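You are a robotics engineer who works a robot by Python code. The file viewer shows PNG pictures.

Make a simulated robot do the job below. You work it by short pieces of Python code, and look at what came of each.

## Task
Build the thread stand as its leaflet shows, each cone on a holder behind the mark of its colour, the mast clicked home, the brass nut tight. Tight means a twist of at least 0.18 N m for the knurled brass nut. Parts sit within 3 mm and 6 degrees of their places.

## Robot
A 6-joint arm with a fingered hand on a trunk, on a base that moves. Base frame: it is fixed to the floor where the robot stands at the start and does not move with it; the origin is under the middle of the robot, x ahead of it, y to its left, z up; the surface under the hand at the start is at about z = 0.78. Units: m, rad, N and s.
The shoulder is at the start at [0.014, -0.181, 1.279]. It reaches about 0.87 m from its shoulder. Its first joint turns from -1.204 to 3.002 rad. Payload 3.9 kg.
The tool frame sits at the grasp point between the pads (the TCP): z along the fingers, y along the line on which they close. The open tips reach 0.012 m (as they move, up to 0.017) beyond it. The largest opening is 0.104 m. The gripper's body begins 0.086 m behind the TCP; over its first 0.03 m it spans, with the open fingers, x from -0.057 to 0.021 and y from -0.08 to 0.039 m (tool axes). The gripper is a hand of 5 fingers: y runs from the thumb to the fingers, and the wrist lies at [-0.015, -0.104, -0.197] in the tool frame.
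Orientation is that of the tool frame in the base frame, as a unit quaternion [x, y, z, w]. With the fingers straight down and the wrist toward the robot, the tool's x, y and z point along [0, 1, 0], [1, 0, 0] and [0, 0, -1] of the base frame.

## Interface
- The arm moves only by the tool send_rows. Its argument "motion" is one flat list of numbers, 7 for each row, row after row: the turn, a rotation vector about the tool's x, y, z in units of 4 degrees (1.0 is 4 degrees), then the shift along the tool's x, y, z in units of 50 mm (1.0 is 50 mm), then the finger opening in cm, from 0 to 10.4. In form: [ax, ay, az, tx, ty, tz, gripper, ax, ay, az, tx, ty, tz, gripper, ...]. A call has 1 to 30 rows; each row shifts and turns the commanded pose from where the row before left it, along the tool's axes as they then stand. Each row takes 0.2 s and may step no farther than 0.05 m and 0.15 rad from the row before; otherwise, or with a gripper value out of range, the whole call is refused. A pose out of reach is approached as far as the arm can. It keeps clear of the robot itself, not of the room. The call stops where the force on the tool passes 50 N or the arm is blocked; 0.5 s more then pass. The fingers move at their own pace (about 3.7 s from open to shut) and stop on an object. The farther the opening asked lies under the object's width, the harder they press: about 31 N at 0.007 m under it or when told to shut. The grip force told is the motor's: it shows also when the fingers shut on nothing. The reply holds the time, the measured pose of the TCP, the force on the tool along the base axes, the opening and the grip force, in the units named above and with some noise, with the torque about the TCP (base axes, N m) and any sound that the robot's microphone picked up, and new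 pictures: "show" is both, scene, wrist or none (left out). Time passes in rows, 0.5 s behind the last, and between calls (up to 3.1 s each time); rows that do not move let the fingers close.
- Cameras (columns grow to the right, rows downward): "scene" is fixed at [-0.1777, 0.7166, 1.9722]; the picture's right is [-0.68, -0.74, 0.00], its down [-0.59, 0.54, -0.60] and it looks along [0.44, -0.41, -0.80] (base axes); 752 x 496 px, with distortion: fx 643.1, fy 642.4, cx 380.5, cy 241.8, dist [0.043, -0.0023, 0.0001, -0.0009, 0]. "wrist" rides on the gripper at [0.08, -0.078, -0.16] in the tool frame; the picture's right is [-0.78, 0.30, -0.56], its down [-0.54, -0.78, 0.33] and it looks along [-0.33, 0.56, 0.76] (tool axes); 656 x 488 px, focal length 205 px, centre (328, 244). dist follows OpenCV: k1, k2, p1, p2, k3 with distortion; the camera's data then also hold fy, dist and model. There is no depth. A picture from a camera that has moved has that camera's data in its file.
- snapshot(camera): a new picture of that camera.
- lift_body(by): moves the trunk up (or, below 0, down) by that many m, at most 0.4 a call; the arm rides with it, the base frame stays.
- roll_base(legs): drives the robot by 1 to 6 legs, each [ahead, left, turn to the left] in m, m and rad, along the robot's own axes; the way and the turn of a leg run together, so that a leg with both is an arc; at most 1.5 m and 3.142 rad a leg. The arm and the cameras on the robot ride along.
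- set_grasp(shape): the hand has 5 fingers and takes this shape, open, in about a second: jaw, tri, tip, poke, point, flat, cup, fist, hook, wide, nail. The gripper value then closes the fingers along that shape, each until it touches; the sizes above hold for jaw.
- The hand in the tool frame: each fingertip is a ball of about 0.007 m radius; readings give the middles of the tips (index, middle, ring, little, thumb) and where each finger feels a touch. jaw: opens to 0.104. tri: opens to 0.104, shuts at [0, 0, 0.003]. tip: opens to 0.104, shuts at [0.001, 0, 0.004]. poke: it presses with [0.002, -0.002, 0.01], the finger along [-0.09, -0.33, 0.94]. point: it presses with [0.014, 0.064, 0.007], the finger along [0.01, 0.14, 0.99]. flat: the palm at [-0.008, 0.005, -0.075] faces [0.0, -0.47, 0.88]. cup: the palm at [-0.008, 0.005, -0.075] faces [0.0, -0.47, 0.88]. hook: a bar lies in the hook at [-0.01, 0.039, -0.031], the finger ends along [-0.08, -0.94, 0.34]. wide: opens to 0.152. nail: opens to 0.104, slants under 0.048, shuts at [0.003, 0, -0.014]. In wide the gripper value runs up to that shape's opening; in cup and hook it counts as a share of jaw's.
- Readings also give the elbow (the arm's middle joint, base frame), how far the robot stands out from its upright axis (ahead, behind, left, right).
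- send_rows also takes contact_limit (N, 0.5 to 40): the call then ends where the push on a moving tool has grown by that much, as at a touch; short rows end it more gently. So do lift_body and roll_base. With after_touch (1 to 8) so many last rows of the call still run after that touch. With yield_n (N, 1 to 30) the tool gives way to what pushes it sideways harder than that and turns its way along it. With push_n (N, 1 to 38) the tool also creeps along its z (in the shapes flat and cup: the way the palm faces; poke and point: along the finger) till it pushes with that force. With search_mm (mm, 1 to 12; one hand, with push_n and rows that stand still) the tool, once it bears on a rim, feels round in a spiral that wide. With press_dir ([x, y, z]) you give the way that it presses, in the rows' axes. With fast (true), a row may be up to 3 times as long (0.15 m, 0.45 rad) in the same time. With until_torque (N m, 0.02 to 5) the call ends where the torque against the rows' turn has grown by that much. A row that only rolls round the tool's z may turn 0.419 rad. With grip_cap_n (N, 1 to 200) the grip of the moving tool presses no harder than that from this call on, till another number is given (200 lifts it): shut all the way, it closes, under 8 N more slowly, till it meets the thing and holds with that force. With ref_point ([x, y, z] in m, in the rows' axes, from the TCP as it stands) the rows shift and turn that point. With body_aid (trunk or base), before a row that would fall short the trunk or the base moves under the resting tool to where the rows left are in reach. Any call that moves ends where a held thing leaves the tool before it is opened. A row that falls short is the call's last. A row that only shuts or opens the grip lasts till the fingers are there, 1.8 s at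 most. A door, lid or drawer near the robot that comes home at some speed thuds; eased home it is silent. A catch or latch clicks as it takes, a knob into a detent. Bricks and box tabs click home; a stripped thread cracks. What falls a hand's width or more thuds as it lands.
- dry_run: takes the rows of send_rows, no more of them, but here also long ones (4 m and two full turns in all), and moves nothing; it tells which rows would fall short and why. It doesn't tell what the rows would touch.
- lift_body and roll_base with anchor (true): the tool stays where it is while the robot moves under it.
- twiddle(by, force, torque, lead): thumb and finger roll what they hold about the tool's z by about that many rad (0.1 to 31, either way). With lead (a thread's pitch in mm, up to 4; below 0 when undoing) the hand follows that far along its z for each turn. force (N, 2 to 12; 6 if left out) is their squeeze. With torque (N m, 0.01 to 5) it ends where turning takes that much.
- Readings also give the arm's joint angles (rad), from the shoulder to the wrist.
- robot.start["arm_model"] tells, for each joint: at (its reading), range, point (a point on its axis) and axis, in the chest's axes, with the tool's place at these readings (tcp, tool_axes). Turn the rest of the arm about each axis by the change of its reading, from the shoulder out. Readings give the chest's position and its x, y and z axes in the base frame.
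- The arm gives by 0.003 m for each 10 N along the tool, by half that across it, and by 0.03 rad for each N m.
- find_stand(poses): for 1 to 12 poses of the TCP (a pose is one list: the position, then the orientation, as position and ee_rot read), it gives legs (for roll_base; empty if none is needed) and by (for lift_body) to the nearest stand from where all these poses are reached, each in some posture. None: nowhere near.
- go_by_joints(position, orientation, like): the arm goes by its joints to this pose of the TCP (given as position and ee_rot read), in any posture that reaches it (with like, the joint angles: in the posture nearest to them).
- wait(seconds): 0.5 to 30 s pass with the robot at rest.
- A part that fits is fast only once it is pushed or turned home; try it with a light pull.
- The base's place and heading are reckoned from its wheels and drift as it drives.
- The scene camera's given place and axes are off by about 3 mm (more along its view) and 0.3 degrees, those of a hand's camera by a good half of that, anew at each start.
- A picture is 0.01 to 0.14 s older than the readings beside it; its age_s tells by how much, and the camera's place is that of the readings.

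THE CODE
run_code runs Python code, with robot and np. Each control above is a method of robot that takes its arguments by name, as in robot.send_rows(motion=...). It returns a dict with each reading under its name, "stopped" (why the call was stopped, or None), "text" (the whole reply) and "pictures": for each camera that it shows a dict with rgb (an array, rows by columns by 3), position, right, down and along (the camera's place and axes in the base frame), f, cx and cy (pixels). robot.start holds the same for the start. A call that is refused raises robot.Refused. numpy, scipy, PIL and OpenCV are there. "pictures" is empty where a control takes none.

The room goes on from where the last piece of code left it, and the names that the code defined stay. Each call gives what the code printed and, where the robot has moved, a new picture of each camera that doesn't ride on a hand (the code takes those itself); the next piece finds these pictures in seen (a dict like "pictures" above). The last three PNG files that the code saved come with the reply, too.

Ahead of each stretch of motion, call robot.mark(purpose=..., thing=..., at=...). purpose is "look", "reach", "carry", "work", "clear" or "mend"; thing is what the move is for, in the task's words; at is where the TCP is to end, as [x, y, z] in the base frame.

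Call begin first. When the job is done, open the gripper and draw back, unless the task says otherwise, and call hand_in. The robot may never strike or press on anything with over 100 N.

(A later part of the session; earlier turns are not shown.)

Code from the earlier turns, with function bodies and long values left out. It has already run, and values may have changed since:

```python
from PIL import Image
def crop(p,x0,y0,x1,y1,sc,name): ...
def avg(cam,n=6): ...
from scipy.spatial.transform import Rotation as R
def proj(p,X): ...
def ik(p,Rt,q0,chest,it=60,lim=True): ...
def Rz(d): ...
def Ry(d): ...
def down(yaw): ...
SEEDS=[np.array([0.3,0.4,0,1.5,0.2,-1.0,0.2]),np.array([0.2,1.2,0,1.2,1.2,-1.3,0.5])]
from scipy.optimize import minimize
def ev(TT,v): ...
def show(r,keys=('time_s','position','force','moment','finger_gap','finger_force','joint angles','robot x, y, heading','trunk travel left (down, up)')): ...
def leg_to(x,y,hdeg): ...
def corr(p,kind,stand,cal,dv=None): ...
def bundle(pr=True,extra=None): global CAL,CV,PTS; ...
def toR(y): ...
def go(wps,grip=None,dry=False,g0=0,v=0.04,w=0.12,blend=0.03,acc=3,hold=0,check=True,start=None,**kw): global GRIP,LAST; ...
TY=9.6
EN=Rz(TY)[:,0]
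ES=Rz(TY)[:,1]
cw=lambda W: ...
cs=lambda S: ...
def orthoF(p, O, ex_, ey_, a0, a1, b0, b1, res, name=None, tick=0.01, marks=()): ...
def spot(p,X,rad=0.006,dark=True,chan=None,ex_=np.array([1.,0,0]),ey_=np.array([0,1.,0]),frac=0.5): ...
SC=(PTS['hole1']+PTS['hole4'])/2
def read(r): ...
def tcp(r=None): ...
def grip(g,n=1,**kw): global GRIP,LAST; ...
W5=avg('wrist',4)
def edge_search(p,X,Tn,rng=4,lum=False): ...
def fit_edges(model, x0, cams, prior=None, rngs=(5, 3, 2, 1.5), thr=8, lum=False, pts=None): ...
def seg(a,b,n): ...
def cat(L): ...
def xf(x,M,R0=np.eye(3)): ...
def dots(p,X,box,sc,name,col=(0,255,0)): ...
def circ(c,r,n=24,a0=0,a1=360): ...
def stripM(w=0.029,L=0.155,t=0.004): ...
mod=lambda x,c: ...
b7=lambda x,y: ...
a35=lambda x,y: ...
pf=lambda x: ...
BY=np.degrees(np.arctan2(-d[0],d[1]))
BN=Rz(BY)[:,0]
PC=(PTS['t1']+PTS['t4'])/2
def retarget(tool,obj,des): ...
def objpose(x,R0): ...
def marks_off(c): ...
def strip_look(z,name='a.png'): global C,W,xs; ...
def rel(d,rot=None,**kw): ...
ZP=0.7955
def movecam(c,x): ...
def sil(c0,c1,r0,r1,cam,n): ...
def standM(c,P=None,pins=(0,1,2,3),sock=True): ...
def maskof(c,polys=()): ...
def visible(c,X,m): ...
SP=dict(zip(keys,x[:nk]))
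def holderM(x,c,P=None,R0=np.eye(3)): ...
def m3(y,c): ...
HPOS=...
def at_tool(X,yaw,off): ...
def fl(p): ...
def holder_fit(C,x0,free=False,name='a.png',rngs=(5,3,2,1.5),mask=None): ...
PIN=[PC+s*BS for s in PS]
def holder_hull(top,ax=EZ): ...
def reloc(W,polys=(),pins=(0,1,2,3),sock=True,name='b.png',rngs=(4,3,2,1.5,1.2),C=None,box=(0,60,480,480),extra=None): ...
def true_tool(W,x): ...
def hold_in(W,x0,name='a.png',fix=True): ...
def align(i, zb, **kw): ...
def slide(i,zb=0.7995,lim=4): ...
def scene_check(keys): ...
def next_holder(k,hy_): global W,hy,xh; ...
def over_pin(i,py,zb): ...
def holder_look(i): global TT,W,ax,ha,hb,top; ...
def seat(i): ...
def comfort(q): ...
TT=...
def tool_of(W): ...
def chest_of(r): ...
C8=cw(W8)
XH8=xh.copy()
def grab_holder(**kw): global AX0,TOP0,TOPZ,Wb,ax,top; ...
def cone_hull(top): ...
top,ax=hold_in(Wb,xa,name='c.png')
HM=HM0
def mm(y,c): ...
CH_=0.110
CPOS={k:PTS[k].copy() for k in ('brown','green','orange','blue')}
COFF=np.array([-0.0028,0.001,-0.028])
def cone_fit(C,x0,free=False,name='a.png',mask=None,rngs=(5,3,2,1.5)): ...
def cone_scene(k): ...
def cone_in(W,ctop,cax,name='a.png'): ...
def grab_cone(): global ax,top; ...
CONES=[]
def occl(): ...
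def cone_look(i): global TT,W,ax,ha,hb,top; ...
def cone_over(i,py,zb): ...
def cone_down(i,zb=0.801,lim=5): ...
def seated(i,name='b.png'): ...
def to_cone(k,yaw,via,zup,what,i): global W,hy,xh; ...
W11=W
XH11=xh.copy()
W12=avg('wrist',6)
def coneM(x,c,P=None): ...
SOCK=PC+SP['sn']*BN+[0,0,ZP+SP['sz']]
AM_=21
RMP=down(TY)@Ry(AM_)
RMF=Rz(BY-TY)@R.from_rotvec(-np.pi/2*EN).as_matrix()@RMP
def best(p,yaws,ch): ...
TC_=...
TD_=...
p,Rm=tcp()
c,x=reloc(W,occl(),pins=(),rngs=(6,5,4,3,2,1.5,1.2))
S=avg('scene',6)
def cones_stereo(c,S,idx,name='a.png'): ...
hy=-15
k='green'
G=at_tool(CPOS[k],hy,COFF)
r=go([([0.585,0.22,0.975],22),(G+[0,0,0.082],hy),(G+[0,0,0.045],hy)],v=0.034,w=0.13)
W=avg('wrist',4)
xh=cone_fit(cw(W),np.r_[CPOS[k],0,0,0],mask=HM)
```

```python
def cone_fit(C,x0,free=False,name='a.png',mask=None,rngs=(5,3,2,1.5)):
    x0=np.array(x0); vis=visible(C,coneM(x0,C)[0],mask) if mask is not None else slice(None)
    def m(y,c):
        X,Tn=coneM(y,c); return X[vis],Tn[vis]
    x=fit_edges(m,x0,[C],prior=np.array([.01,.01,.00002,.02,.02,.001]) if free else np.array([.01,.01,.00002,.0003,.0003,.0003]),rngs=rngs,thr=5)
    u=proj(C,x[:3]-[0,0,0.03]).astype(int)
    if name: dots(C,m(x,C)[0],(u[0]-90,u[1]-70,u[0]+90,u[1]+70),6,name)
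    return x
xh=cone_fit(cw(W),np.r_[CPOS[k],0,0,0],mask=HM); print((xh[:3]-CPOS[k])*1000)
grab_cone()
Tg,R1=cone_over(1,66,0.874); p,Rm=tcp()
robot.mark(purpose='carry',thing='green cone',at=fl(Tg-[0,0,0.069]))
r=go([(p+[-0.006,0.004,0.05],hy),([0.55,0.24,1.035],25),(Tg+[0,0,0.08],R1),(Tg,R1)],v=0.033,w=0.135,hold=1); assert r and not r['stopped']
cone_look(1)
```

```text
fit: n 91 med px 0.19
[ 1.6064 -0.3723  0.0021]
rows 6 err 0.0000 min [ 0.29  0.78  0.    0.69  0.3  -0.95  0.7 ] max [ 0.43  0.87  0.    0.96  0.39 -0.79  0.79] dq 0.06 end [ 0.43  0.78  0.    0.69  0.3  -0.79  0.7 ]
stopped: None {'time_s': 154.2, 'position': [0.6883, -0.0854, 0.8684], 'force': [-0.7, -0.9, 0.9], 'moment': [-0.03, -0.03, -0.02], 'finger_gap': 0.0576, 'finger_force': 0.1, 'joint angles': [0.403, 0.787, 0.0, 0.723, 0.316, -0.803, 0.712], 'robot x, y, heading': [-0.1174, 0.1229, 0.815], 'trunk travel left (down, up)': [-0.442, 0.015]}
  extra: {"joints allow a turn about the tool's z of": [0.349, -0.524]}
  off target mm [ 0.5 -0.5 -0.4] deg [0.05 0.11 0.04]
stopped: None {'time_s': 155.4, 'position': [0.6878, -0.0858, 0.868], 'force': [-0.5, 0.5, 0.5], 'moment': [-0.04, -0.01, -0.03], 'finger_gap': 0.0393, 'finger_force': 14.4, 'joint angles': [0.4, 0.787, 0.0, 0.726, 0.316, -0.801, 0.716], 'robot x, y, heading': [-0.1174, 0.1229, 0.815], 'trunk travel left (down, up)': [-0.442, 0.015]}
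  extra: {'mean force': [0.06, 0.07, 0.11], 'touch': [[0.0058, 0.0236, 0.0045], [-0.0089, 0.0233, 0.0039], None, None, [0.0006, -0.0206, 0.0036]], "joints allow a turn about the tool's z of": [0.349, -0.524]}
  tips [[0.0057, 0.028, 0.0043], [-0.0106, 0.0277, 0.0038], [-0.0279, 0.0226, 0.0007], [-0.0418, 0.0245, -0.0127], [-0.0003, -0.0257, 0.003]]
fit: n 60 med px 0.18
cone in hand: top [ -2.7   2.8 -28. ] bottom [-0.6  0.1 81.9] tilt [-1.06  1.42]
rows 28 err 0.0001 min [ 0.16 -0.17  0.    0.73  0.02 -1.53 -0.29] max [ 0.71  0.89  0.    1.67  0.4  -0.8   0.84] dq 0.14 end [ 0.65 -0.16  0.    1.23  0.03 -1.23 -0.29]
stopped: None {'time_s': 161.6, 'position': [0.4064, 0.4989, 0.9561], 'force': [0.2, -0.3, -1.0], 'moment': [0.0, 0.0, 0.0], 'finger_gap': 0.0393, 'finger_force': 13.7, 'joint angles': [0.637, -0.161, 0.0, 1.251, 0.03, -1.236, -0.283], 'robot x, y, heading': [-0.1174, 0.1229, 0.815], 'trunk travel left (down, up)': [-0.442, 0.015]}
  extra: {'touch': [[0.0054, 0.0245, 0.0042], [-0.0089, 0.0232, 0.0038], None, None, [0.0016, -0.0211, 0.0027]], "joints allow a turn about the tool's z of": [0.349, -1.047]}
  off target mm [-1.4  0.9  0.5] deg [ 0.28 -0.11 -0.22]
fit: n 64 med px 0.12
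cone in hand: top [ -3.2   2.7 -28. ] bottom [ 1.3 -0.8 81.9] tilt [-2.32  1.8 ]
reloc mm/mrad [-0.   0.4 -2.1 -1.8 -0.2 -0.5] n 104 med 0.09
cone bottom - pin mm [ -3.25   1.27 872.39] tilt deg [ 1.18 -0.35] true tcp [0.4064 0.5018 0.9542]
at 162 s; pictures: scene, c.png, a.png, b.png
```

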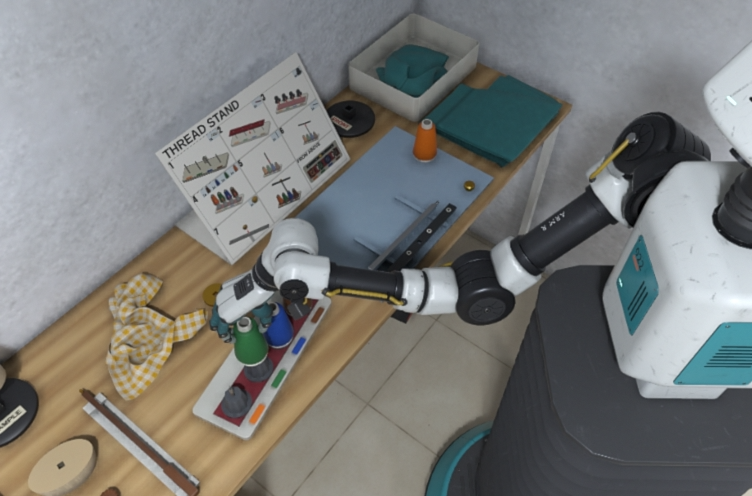

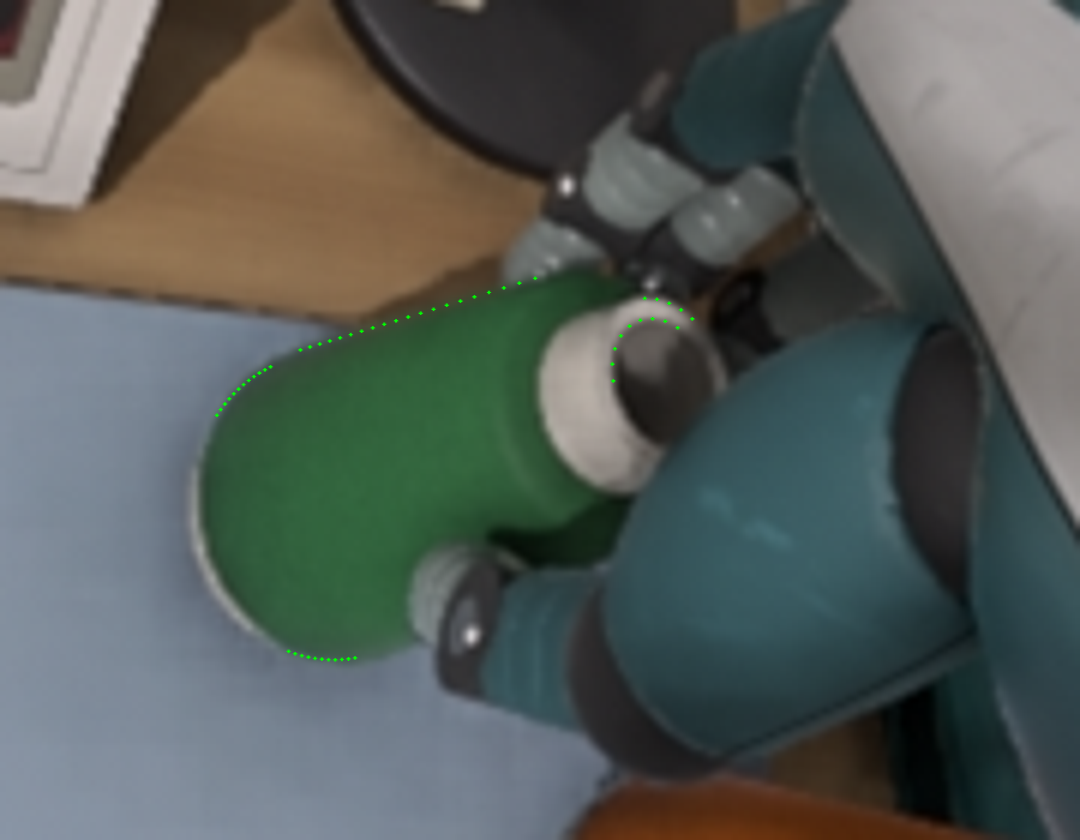

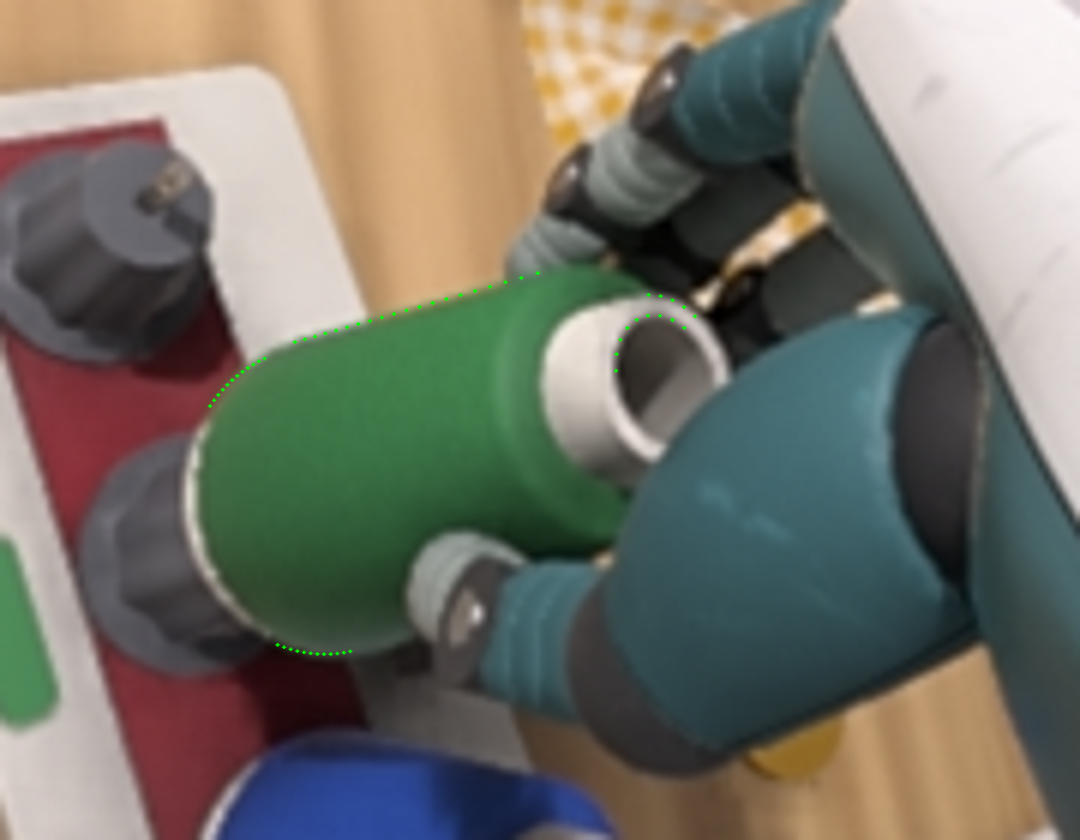

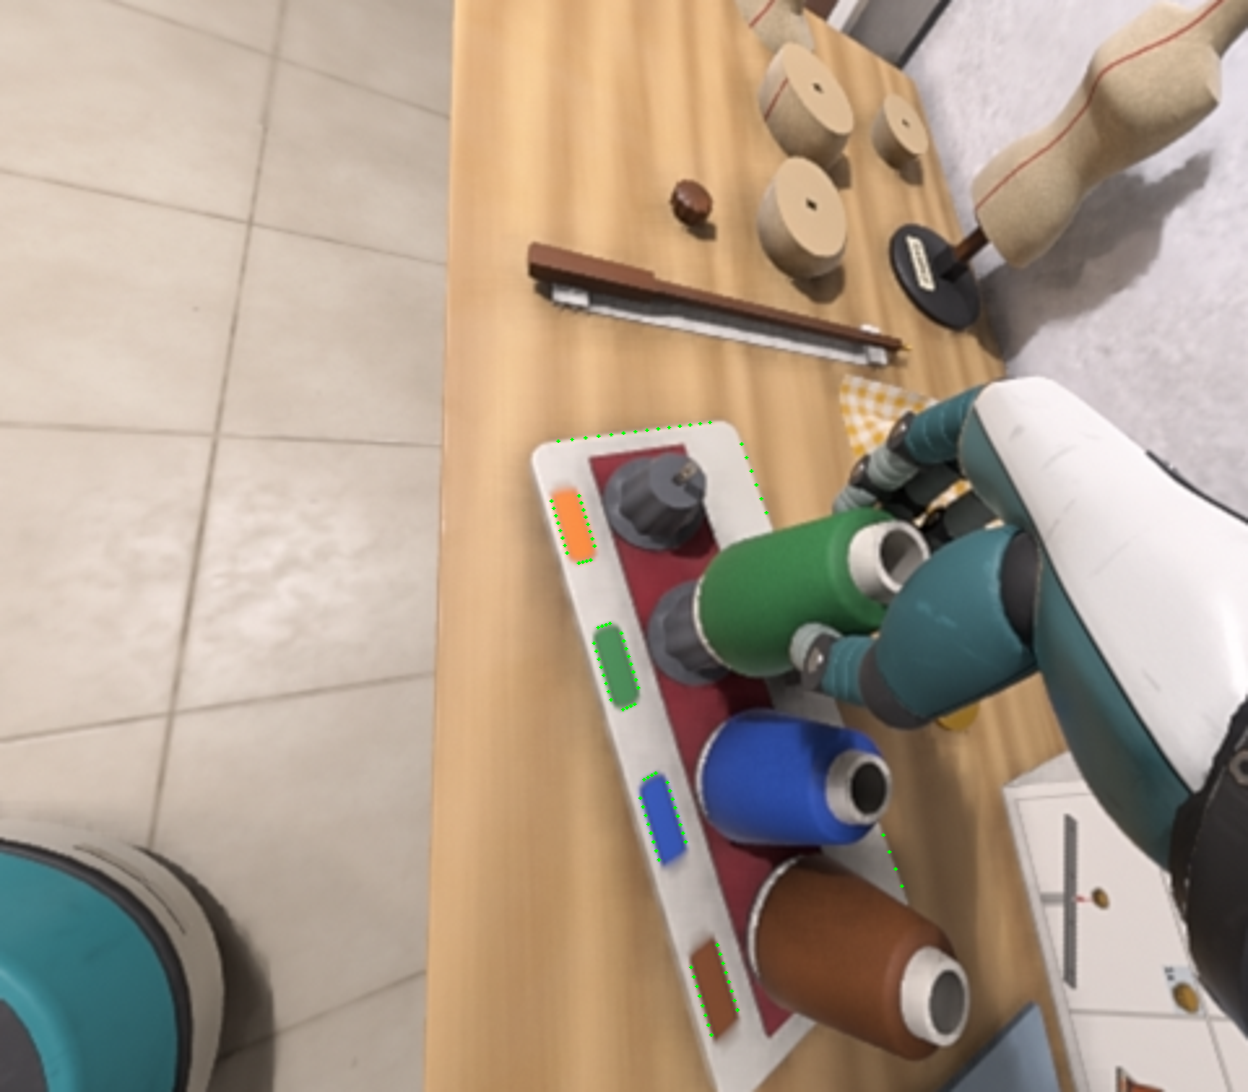

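```python
def debias():
    global hb,ha
    d=TT[1]@np.array([-0.0012,0.0014,0]); hb=hb+d; ha=ha-d/CH_; ha/=np.linalg.norm(ha)
debias()
r=cone_down(1,zb=0.8038)
CONES.append(1); p,Rm=tcp()
for yw in (-60,-72):
    G=at_tool(CPOS['orange'],yw,COFF)
    go([([p[0],p[1],0.975],Rm),([0.58,0.15,0.97],-5),(G+[0,0.003,0.07],yw),(G,yw)],v=0.04,w=0.145,dry=True)
```

```text
stopped: None {'time_s': 165.1, 'position': [0.4081, 0.4971, 0.8869], 'force': [0.4, 0.7, -1.2], 'moment': [0.01, 0.05, -0.01], 'finger_gap': 0.0393, 'finger_force': 14.4, 'joint angles': [0.618, -0.147, 0.0, 1.061, 0.035, -1.04, -0.302], 'robot x, y, heading': [-0.1174, 0.1229, 0.815], 'trunk travel left (down, up)': [-0.442, 0.015]}
  extra: {'touch': [[0.0043, 0.0241, 0.0034], [-0.0087, 0.0229, 0.0023], None, None, [0.001, -0.0221, 0.0031]], "joints allow a turn about the tool's z of": [0.524, -0.698]}
  off target mm [-0.1 -3.   0.8] deg [-0.19  0.22  0.01]
rows 25 err 0.0001 min [-0.02 -0.15  0.    0.93 -0.05 -1.47 -0.3 ] max [ 0.63  1.02  0.    1.61  0.39 -1.04  1.64] dq 0.13 end [ 0.15  0.86  0.    0.93  0.21 -1.24  1.58]
every row is in reach
fingertips at the last pose, as now bent (base frame): [[0.64, -0.192, 0.867], [0.626, -0.201, 0.867], [0.609, -0.205, 0.871], [0.597, -0.214, 0.884], [0.608, -0.149, 0.868]]
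rows 25 err 0.0001 min [ 0.11 -0.15  0.    0.75 -0.05 -1.55 -0.3 ] max [ 0.63  0.94  0.    1.61  0.29 -1.04  1.71] dq 0.15 end [ 0.33  0.8   0.    0.75  0.12 -1.31  1.68]
every row is in reach
fingertips at the last pose, as now bent (base frame): [[0.636, -0.196, 0.867], [0.62, -0.201, 0.867], [0.603, -0.202, 0.871], [0.59, -0.208, 0.884], [0.614, -0.146, 0.868]]
at 165 s; pictures: scene
```

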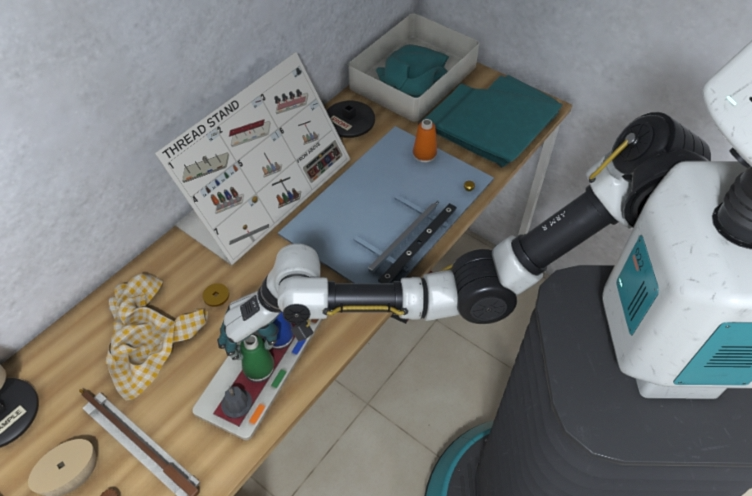

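```python
to_cone('orange',-66,[([0.58,0.15,0.97],-5)],0.975,'green cone',1)
```

```text
fit: n 105 med px 0.12
orange scene offset [ 0.  -1.3  0. ]
stopped: None {'time_s': 167.0, 'position': [0.4081, 0.4972, 0.8867], 'force': [-0.9, 0.3, -0.8], 'moment': [-0.03, 0.03, 0.05], 'finger_gap': 0.058, 'finger_force': 0.0, 'joint angles': [0.618, -0.147, 0.0, 1.059, 0.035, -1.038, -0.302], 'robot x, y, heading': [-0.1174, 0.1229, 0.815], 'trunk travel left (down, up)': [-0.442, 0.015]}
  extra: {'mean force': [0.36, 0.27, -0.1], "joints allow a turn about the tool's z of": [0.524, -0.698]}
  tips [[0.0064, 0.0363, 0.0035], [-0.0109, 0.0359, 0.0044], [-0.0283, 0.0368, -0.0007], [-0.0426, 0.0376, -0.012], [0.0004, -0.0369, 0.0025]]
reloc mm/mrad [ 0.2  2.6 -0.6 -4.2 -0.9 -0.2] n 114 med 0.05
fit: n 39 med px 0.12
seated cone 1 top [  1.4  -0.7 912.6] tilt [ 0.3 -0. ]
rows 30 err 0.0001 min [ 0.03 -0.15  0.    1.05 -0.05 -1.51 -0.3 ] max [ 0.64  1.01  0.    1.61  0.38 -1.04  1.69] dq 0.11 end [ 0.14  0.93  0.    1.05  0.29 -1.41  1.66]
stopped: None {'time_s': 173.6, 'position': [0.6211, -0.1707, 0.915], 'force': [1.2, -0.2, 0.0], 'moment': [-0.04, 0.0, -0.01], 'finger_gap': 0.058, 'finger_force': 0.0, 'joint angles': [0.14, 0.927, 0.0, 1.065, 0.278, -1.428, 1.669], 'robot x, y, heading': [-0.1174, 0.1229, 0.815], 'trunk travel left (down, up)': [-0.442, 0.015]}
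  extra: {"joints allow a turn about the tool's z of": [0.524, -1.396]}
  off target mm [3.9 1.9 1.2] deg [ 0.07 -0.16  0.37]
fit: n 87 med px 0.39
[ 0.5757 -1.6725  0.0038]
at 174 s; pictures: scene, b.png, a.png
```

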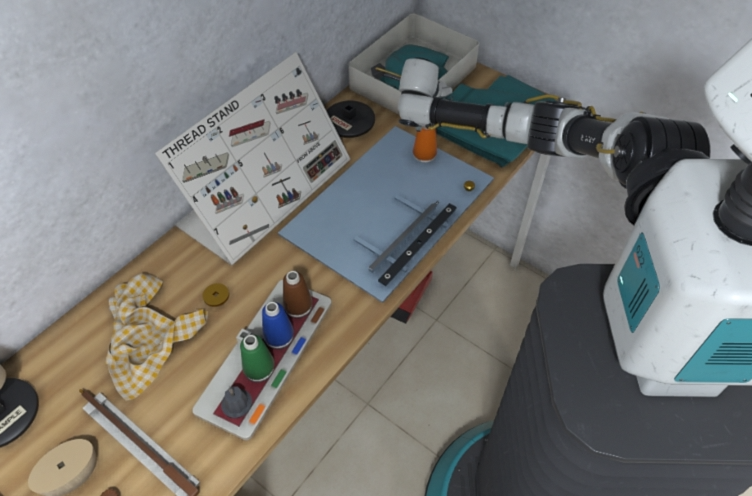

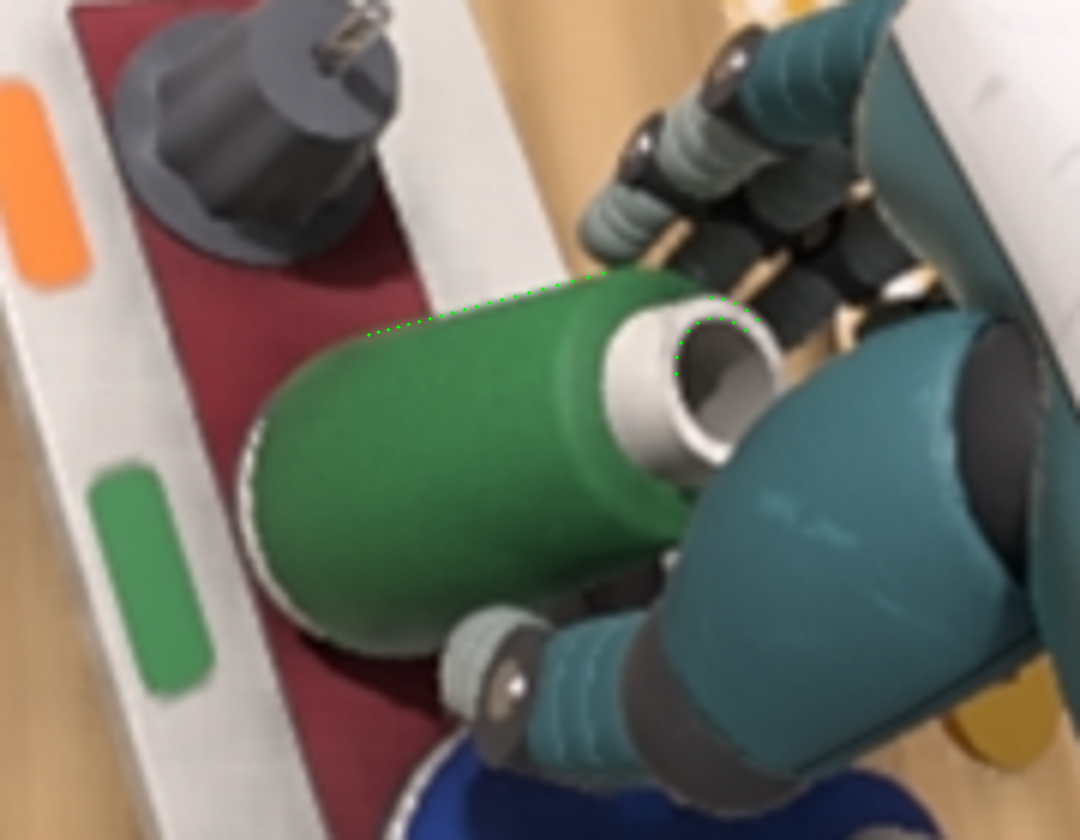

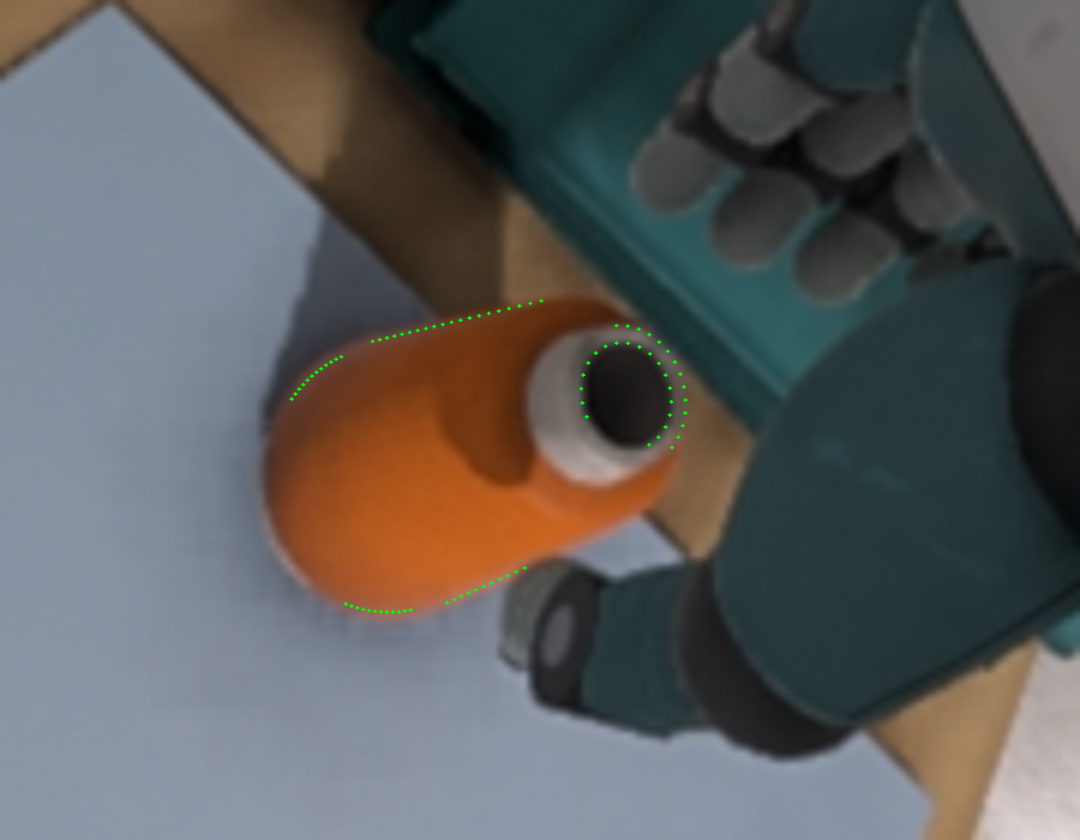

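```python
W13=W; XH13=xh.copy()
grab_cone()
ax=np.array([0,0,-1.])*0.6+0.4*ax; ax/=np.linalg.norm(ax)
Tg,R1=cone_over(0,82,0.874); p,Rm=tcp()
wp=[(p+[-0.004,0.006,0.04],hy),([0.55,0.2,1.03],10),(Tg+[0,0,0.078],R1),(Tg,R1)]
go(wp+[(Tg-[0,0,0.072],R1)],v=0.042,w=0.148,dry=True)
go(wp,v=0.037,w=0.14,dry=True)
```

```text
rows 6 err 0.0000 min [ 0.14  0.83  0.    0.86  0.16 -1.43  1.63] max [ 0.23  0.93  0.    1.06  0.28 -1.29  1.67] dq 0.05 end [ 0.23  0.83  0.    0.86  0.16 -1.29  1.63]
stopped: None {'time_s': 175.5, 'position': [0.6182, -0.1756, 0.8691], 'force': [0.4, -0.4, -0.9], 'moment': [0.01, -0.05, 0.01], 'finger_gap': 0.058, 'finger_force': 0.1, 'joint angles': [0.209, 0.838, 0.0, 0.887, 0.18, -1.302, 1.648], 'robot x, y, heading': [-0.1174, 0.1229, 0.815], 'trunk travel left (down, up)': [-0.442, 0.015]}
  extra: {"joints allow a turn about the tool's z of": [0.349, -1.222]}
  off target mm [ 0.2 -2.2 -0.6] deg [ 0.06 -0.01 -0.21]
stopped: None {'time_s': 177.2, 'position': [0.6182, -0.1756, 0.8693], 'force': [0.3, 0.9, 0.2], 'moment': [-0.04, -0.02, 0.01], 'finger_gap': 0.0363, 'finger_force': 11.7, 'joint angles': [0.209, 0.838, 0.0, 0.887, 0.178, -1.302, 1.648], 'robot x, y, heading': [-0.1174, 0.1229, 0.815], 'trunk travel left (down, up)': [-0.442, 0.015]}
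  extra: {'mean force': [-0.06, 0.25, -0.03], 'touch': [[0.0056, 0.0219, 0.0058], [-0.009, 0.0205, 0.0047], None, None, [0.0003, -0.0229, 0.0042]], "joints allow a turn about the tool's z of": [0.349, -1.222]}
  tips [[0.0066, 0.0255, 0.0036], [-0.0106, 0.0258, 0.0041], [-0.0278, 0.02, -0.0005], [-0.0435, 0.0217, -0.0117], [0.0006, -0.0262, 0.0029]]
fit: n 63 med px 0.11
cone in hand: top [ -1.8  -0.7 -28. ] bottom [ 0.2 -1.9 82. ] tilt [-1.02  0.63]
rows 27 err 0.0001 min [ 0.   -0.22  0.    0.42  0.02 -1.58 -0.6 ] max [ 0.97  0.94  0.    1.73  0.3  -0.83  1.68] dq 0.16 end [ 0.97 -0.19  0.    0.42  0.24 -0.83 -0.6 ]
every row is in reach
fingertips at the last pose, as now bent (base frame): [[0.375, 0.604, 0.878], [0.393, 0.602, 0.878], [0.409, 0.593, 0.882], [0.424, 0.593, 0.895], [0.375, 0.551, 0.879]]
rows 29 err 0.0001 min [ 0.   -0.22  0.    0.82  0.02 -1.58 -0.52] max [ 0.91  0.94  0.    1.73  0.3  -1.13  1.68] dq 0.15 end [ 0.89 -0.21  0.    0.82  0.16 -1.13 -0.52]
every row is in reach
fingertips at the last pose, as now bent (base frame): [[0.374, 0.604, 0.95], [0.392, 0.602, 0.95], [0.408, 0.593, 0.955], [0.423, 0.593, 0.967], [0.374, 0.551, 0.951]]
at 177 s; pictures: scene, c.png
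```

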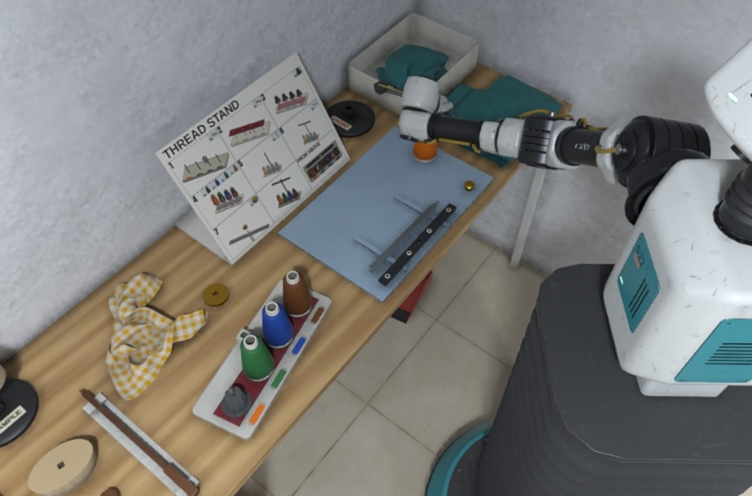

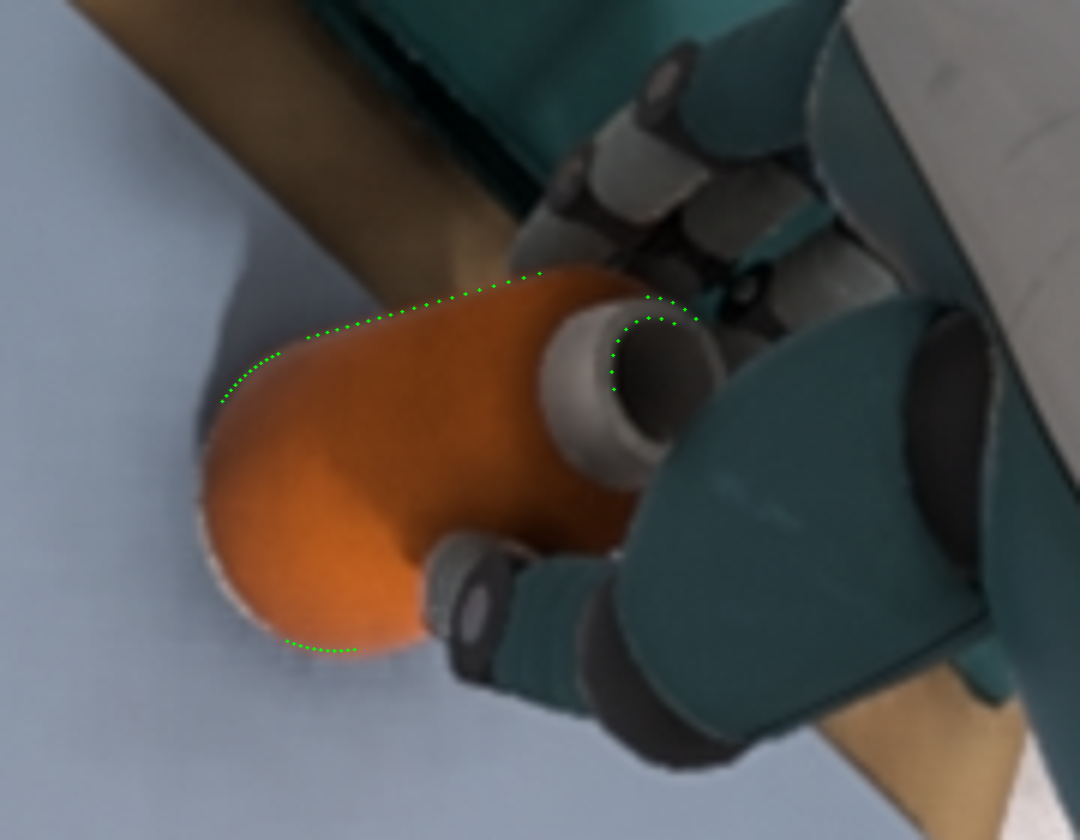

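```python
robot.mark(purpose='carry',thing='orange cone',at=fl(Tg-[0,0,0.069]))
r=go(wp,v=0.037,w=0.14,hold=1); assert r and not r['stopped']
cone_look(0); debias()
if np.linalg.norm((hb-PIN[0])[:2])<0.007:
    r=cone_down(0,zb=0.8033); cone_look(0)
```

```text
rows 29 err 0.0001 min [ 0.   -0.22  0.    0.82  0.02 -1.58 -0.52] max [ 0.91  0.94  0.    1.73  0.3  -1.13  1.68] dq 0.15 end [ 0.89 -0.21  0.    0.82  0.16 -1.13 -0.52]
stopped: None {'time_s': 183.7, 'position': [0.3788, 0.5759, 0.9537], 'force': [-0.3, 0.0, -0.3], 'moment': [-0.01, -0.01, -0.01], 'finger_gap': 0.0355, 'finger_force': 10.0, 'joint angles': [0.881, -0.215, 0.0, 0.827, 0.155, -1.138, -0.51], 'robot x, y, heading': [-0.1174, 0.1229, 0.815], 'trunk travel left (down, up)': [-0.442, 0.015]}
  extra: {'touch': [[0.0055, 0.0215, 0.0045], [-0.0094, 0.0211, 0.0058], None, None, [-0.0002, -0.0231, 0.0043]], "joints allow a turn about the tool's z of": [0.349, -0.349]}
  off target mm [-0.1  0.8 -0.5] deg [-0.17  0.01 -0.2 ]
fit: n 63 med px 0.10
cone in hand: top [ -1.7  -1.4 -28. ] bottom [-0.1 -3.1 82. ] tilt [-0.8  0.9]
reloc mm/mrad [-1.   1.1 -1.8 -1.6 -0.4  1.5] n 83 med 0.10
cone bottom - pin mm [ -2.2   -0.38 871.65] tilt deg [0.47 0.85] true tcp [0.3779 0.5787 0.9536]
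stopped: None {'time_s': 188.2, 'position': [0.3796, 0.5777, 0.8878], 'force': [1.8, 0.2, 1.4], 'moment': [0.01, -0.01, -0.01], 'finger_gap': 0.0349, 'finger_force': 7.4, 'joint angles': [0.955, -0.19, 0.0, 0.476, 0.234, -0.866, -0.585], 'robot x, y, heading': [-0.1174, 0.1229, 0.815], 'trunk travel left (down, up)': [-0.442, 0.015]}
  extra: {'touch': [[0.0044, 0.0221, 0.0049], [-0.0089, 0.0206, 0.0057], None, None, [0.0, -0.0232, 0.0039]], "joints allow a turn about the tool's z of": [1.047, 0.0]}
  off target mm [0.2 1.2 1.8] deg [ 0.27  0.24 -0.14]
fit: n 65 med px 0.11
cone in hand: top [ -1.6  -1.6 -28. ] bottom [-0.1 -3.9 82. ] tilt [-0.8   1.19]
reloc mm/mrad [-0.1  0.7 -0.6 -3.4 -0.7  0.6] n 74 med 0.10
cone bottom - pin mm [ -1.61  -0.51 804.4 ] tilt deg [0.96 0.84] true tcp [0.3793 0.579  0.8864]
at 188 s; pictures: scene, a.png, b.png
```

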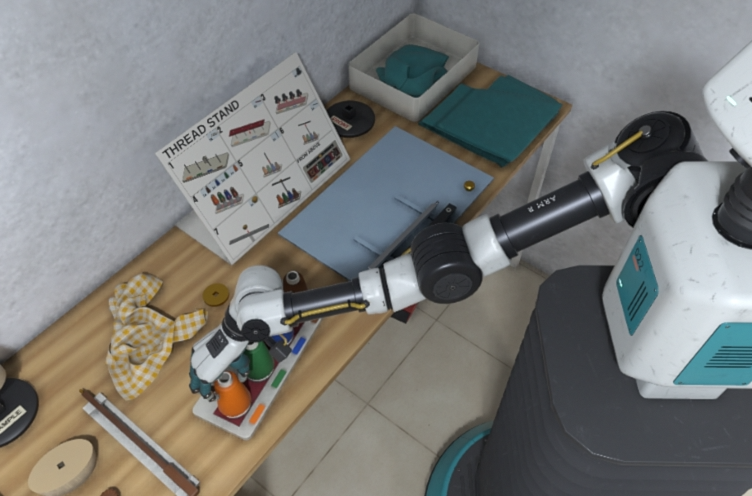

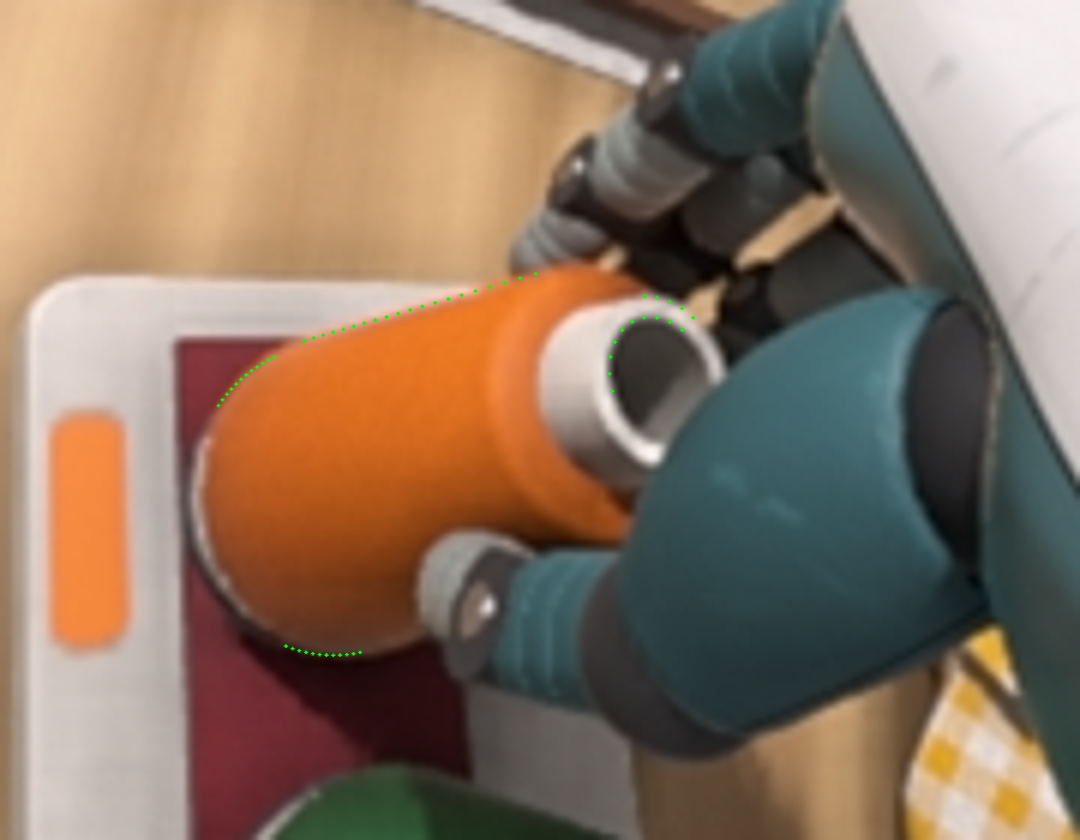

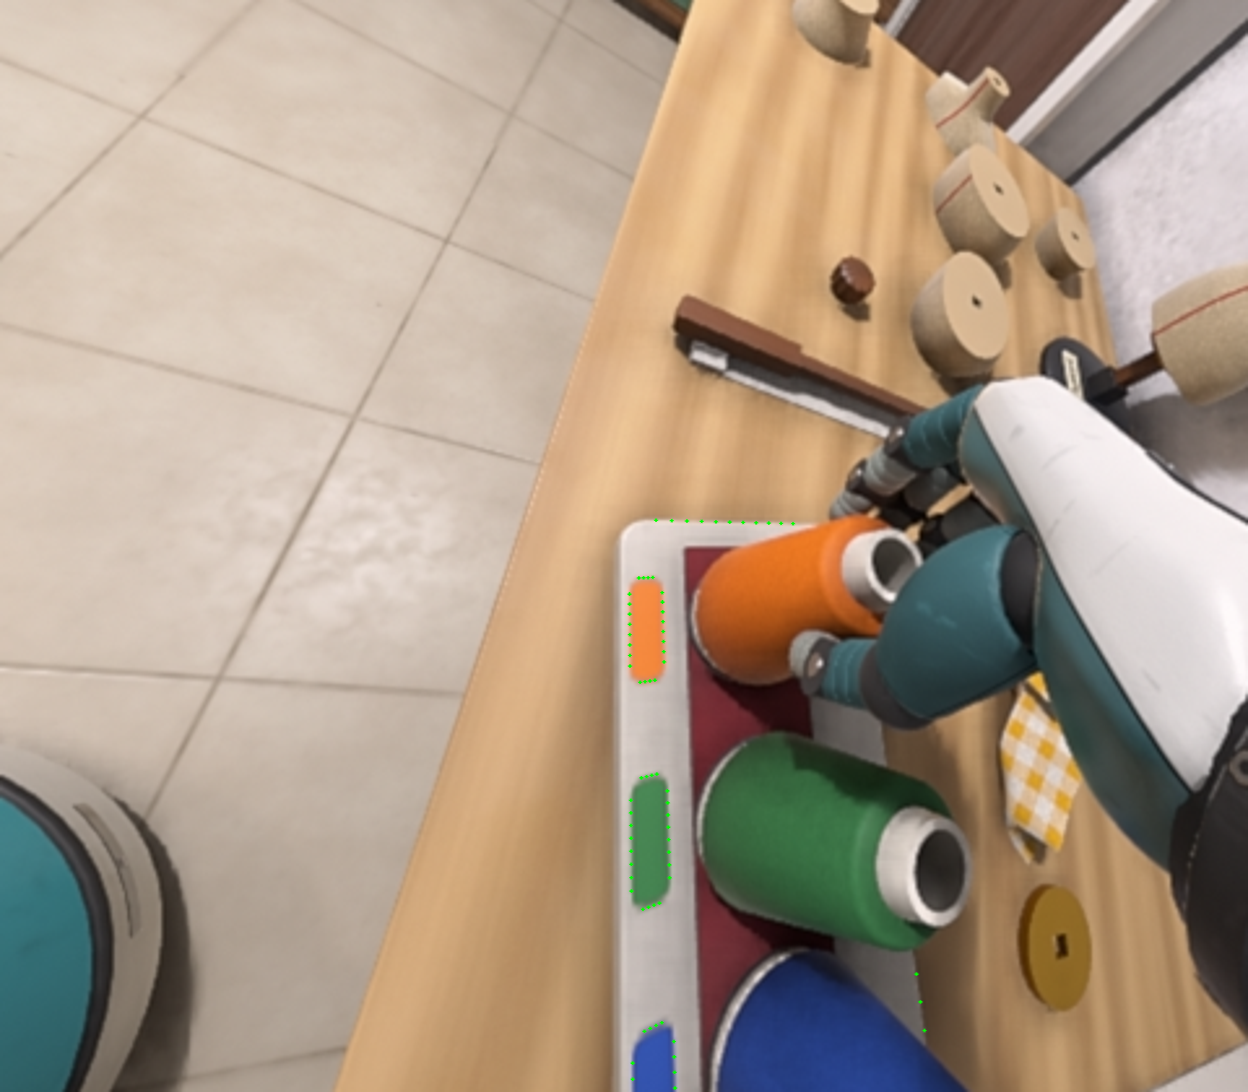

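```python
CONES.append(0)
C8r=movecam(C8,np.r_[HPOS[3]-XH8[:3],0,0,0]); C5=corr(W5,'wrist',1,CAL)
C11=movecam(corr(W11,'wrist',2,CAL),np.r_[CPOS['blue']-XH11[:3],0,0,0]); C12=movecam(corr(W12,'wrist',2,CAL),np.r_[CPOS['blue']-XH11[:3],0,0,0]); C13=cw(W13)
ims=[orthoF(c,[SC[0],SC[1],0.8087],-ES,EN,-0.15,0.15,-0.085,-0.035,0.0002)[0] for c in (CV['W3'],C5,C8r,C11,CV['W0'])]
Image.fromarray(np.vstack(ims)).save('a.png')
ims=[]
for c in (CV['W0'],CV['W3'],C5,C11,C12,C13):
    u=proj(c,PTS['nut']-[0,0,0.006]).astype(int); ims.append(np.array(Image.fromarray(c['rgb']).crop((u[0]-25,u[1]-25,u[0]+25,u[1]+25)).resize((450,450),Image.BICUBIC))); print(u)
Image.fromarray(np.vstack([np.hstack(ims[:3]),np.hstack(ims[3:])])).save('b.png')
crop(W12,0,0,656,488,2,'c.png')
```

```text
[158 282]
[394 433]
[436 446]
[304 349]
[320 354]
[346 388]
at 188 s; pictures: a.png, b.png, c.png
```

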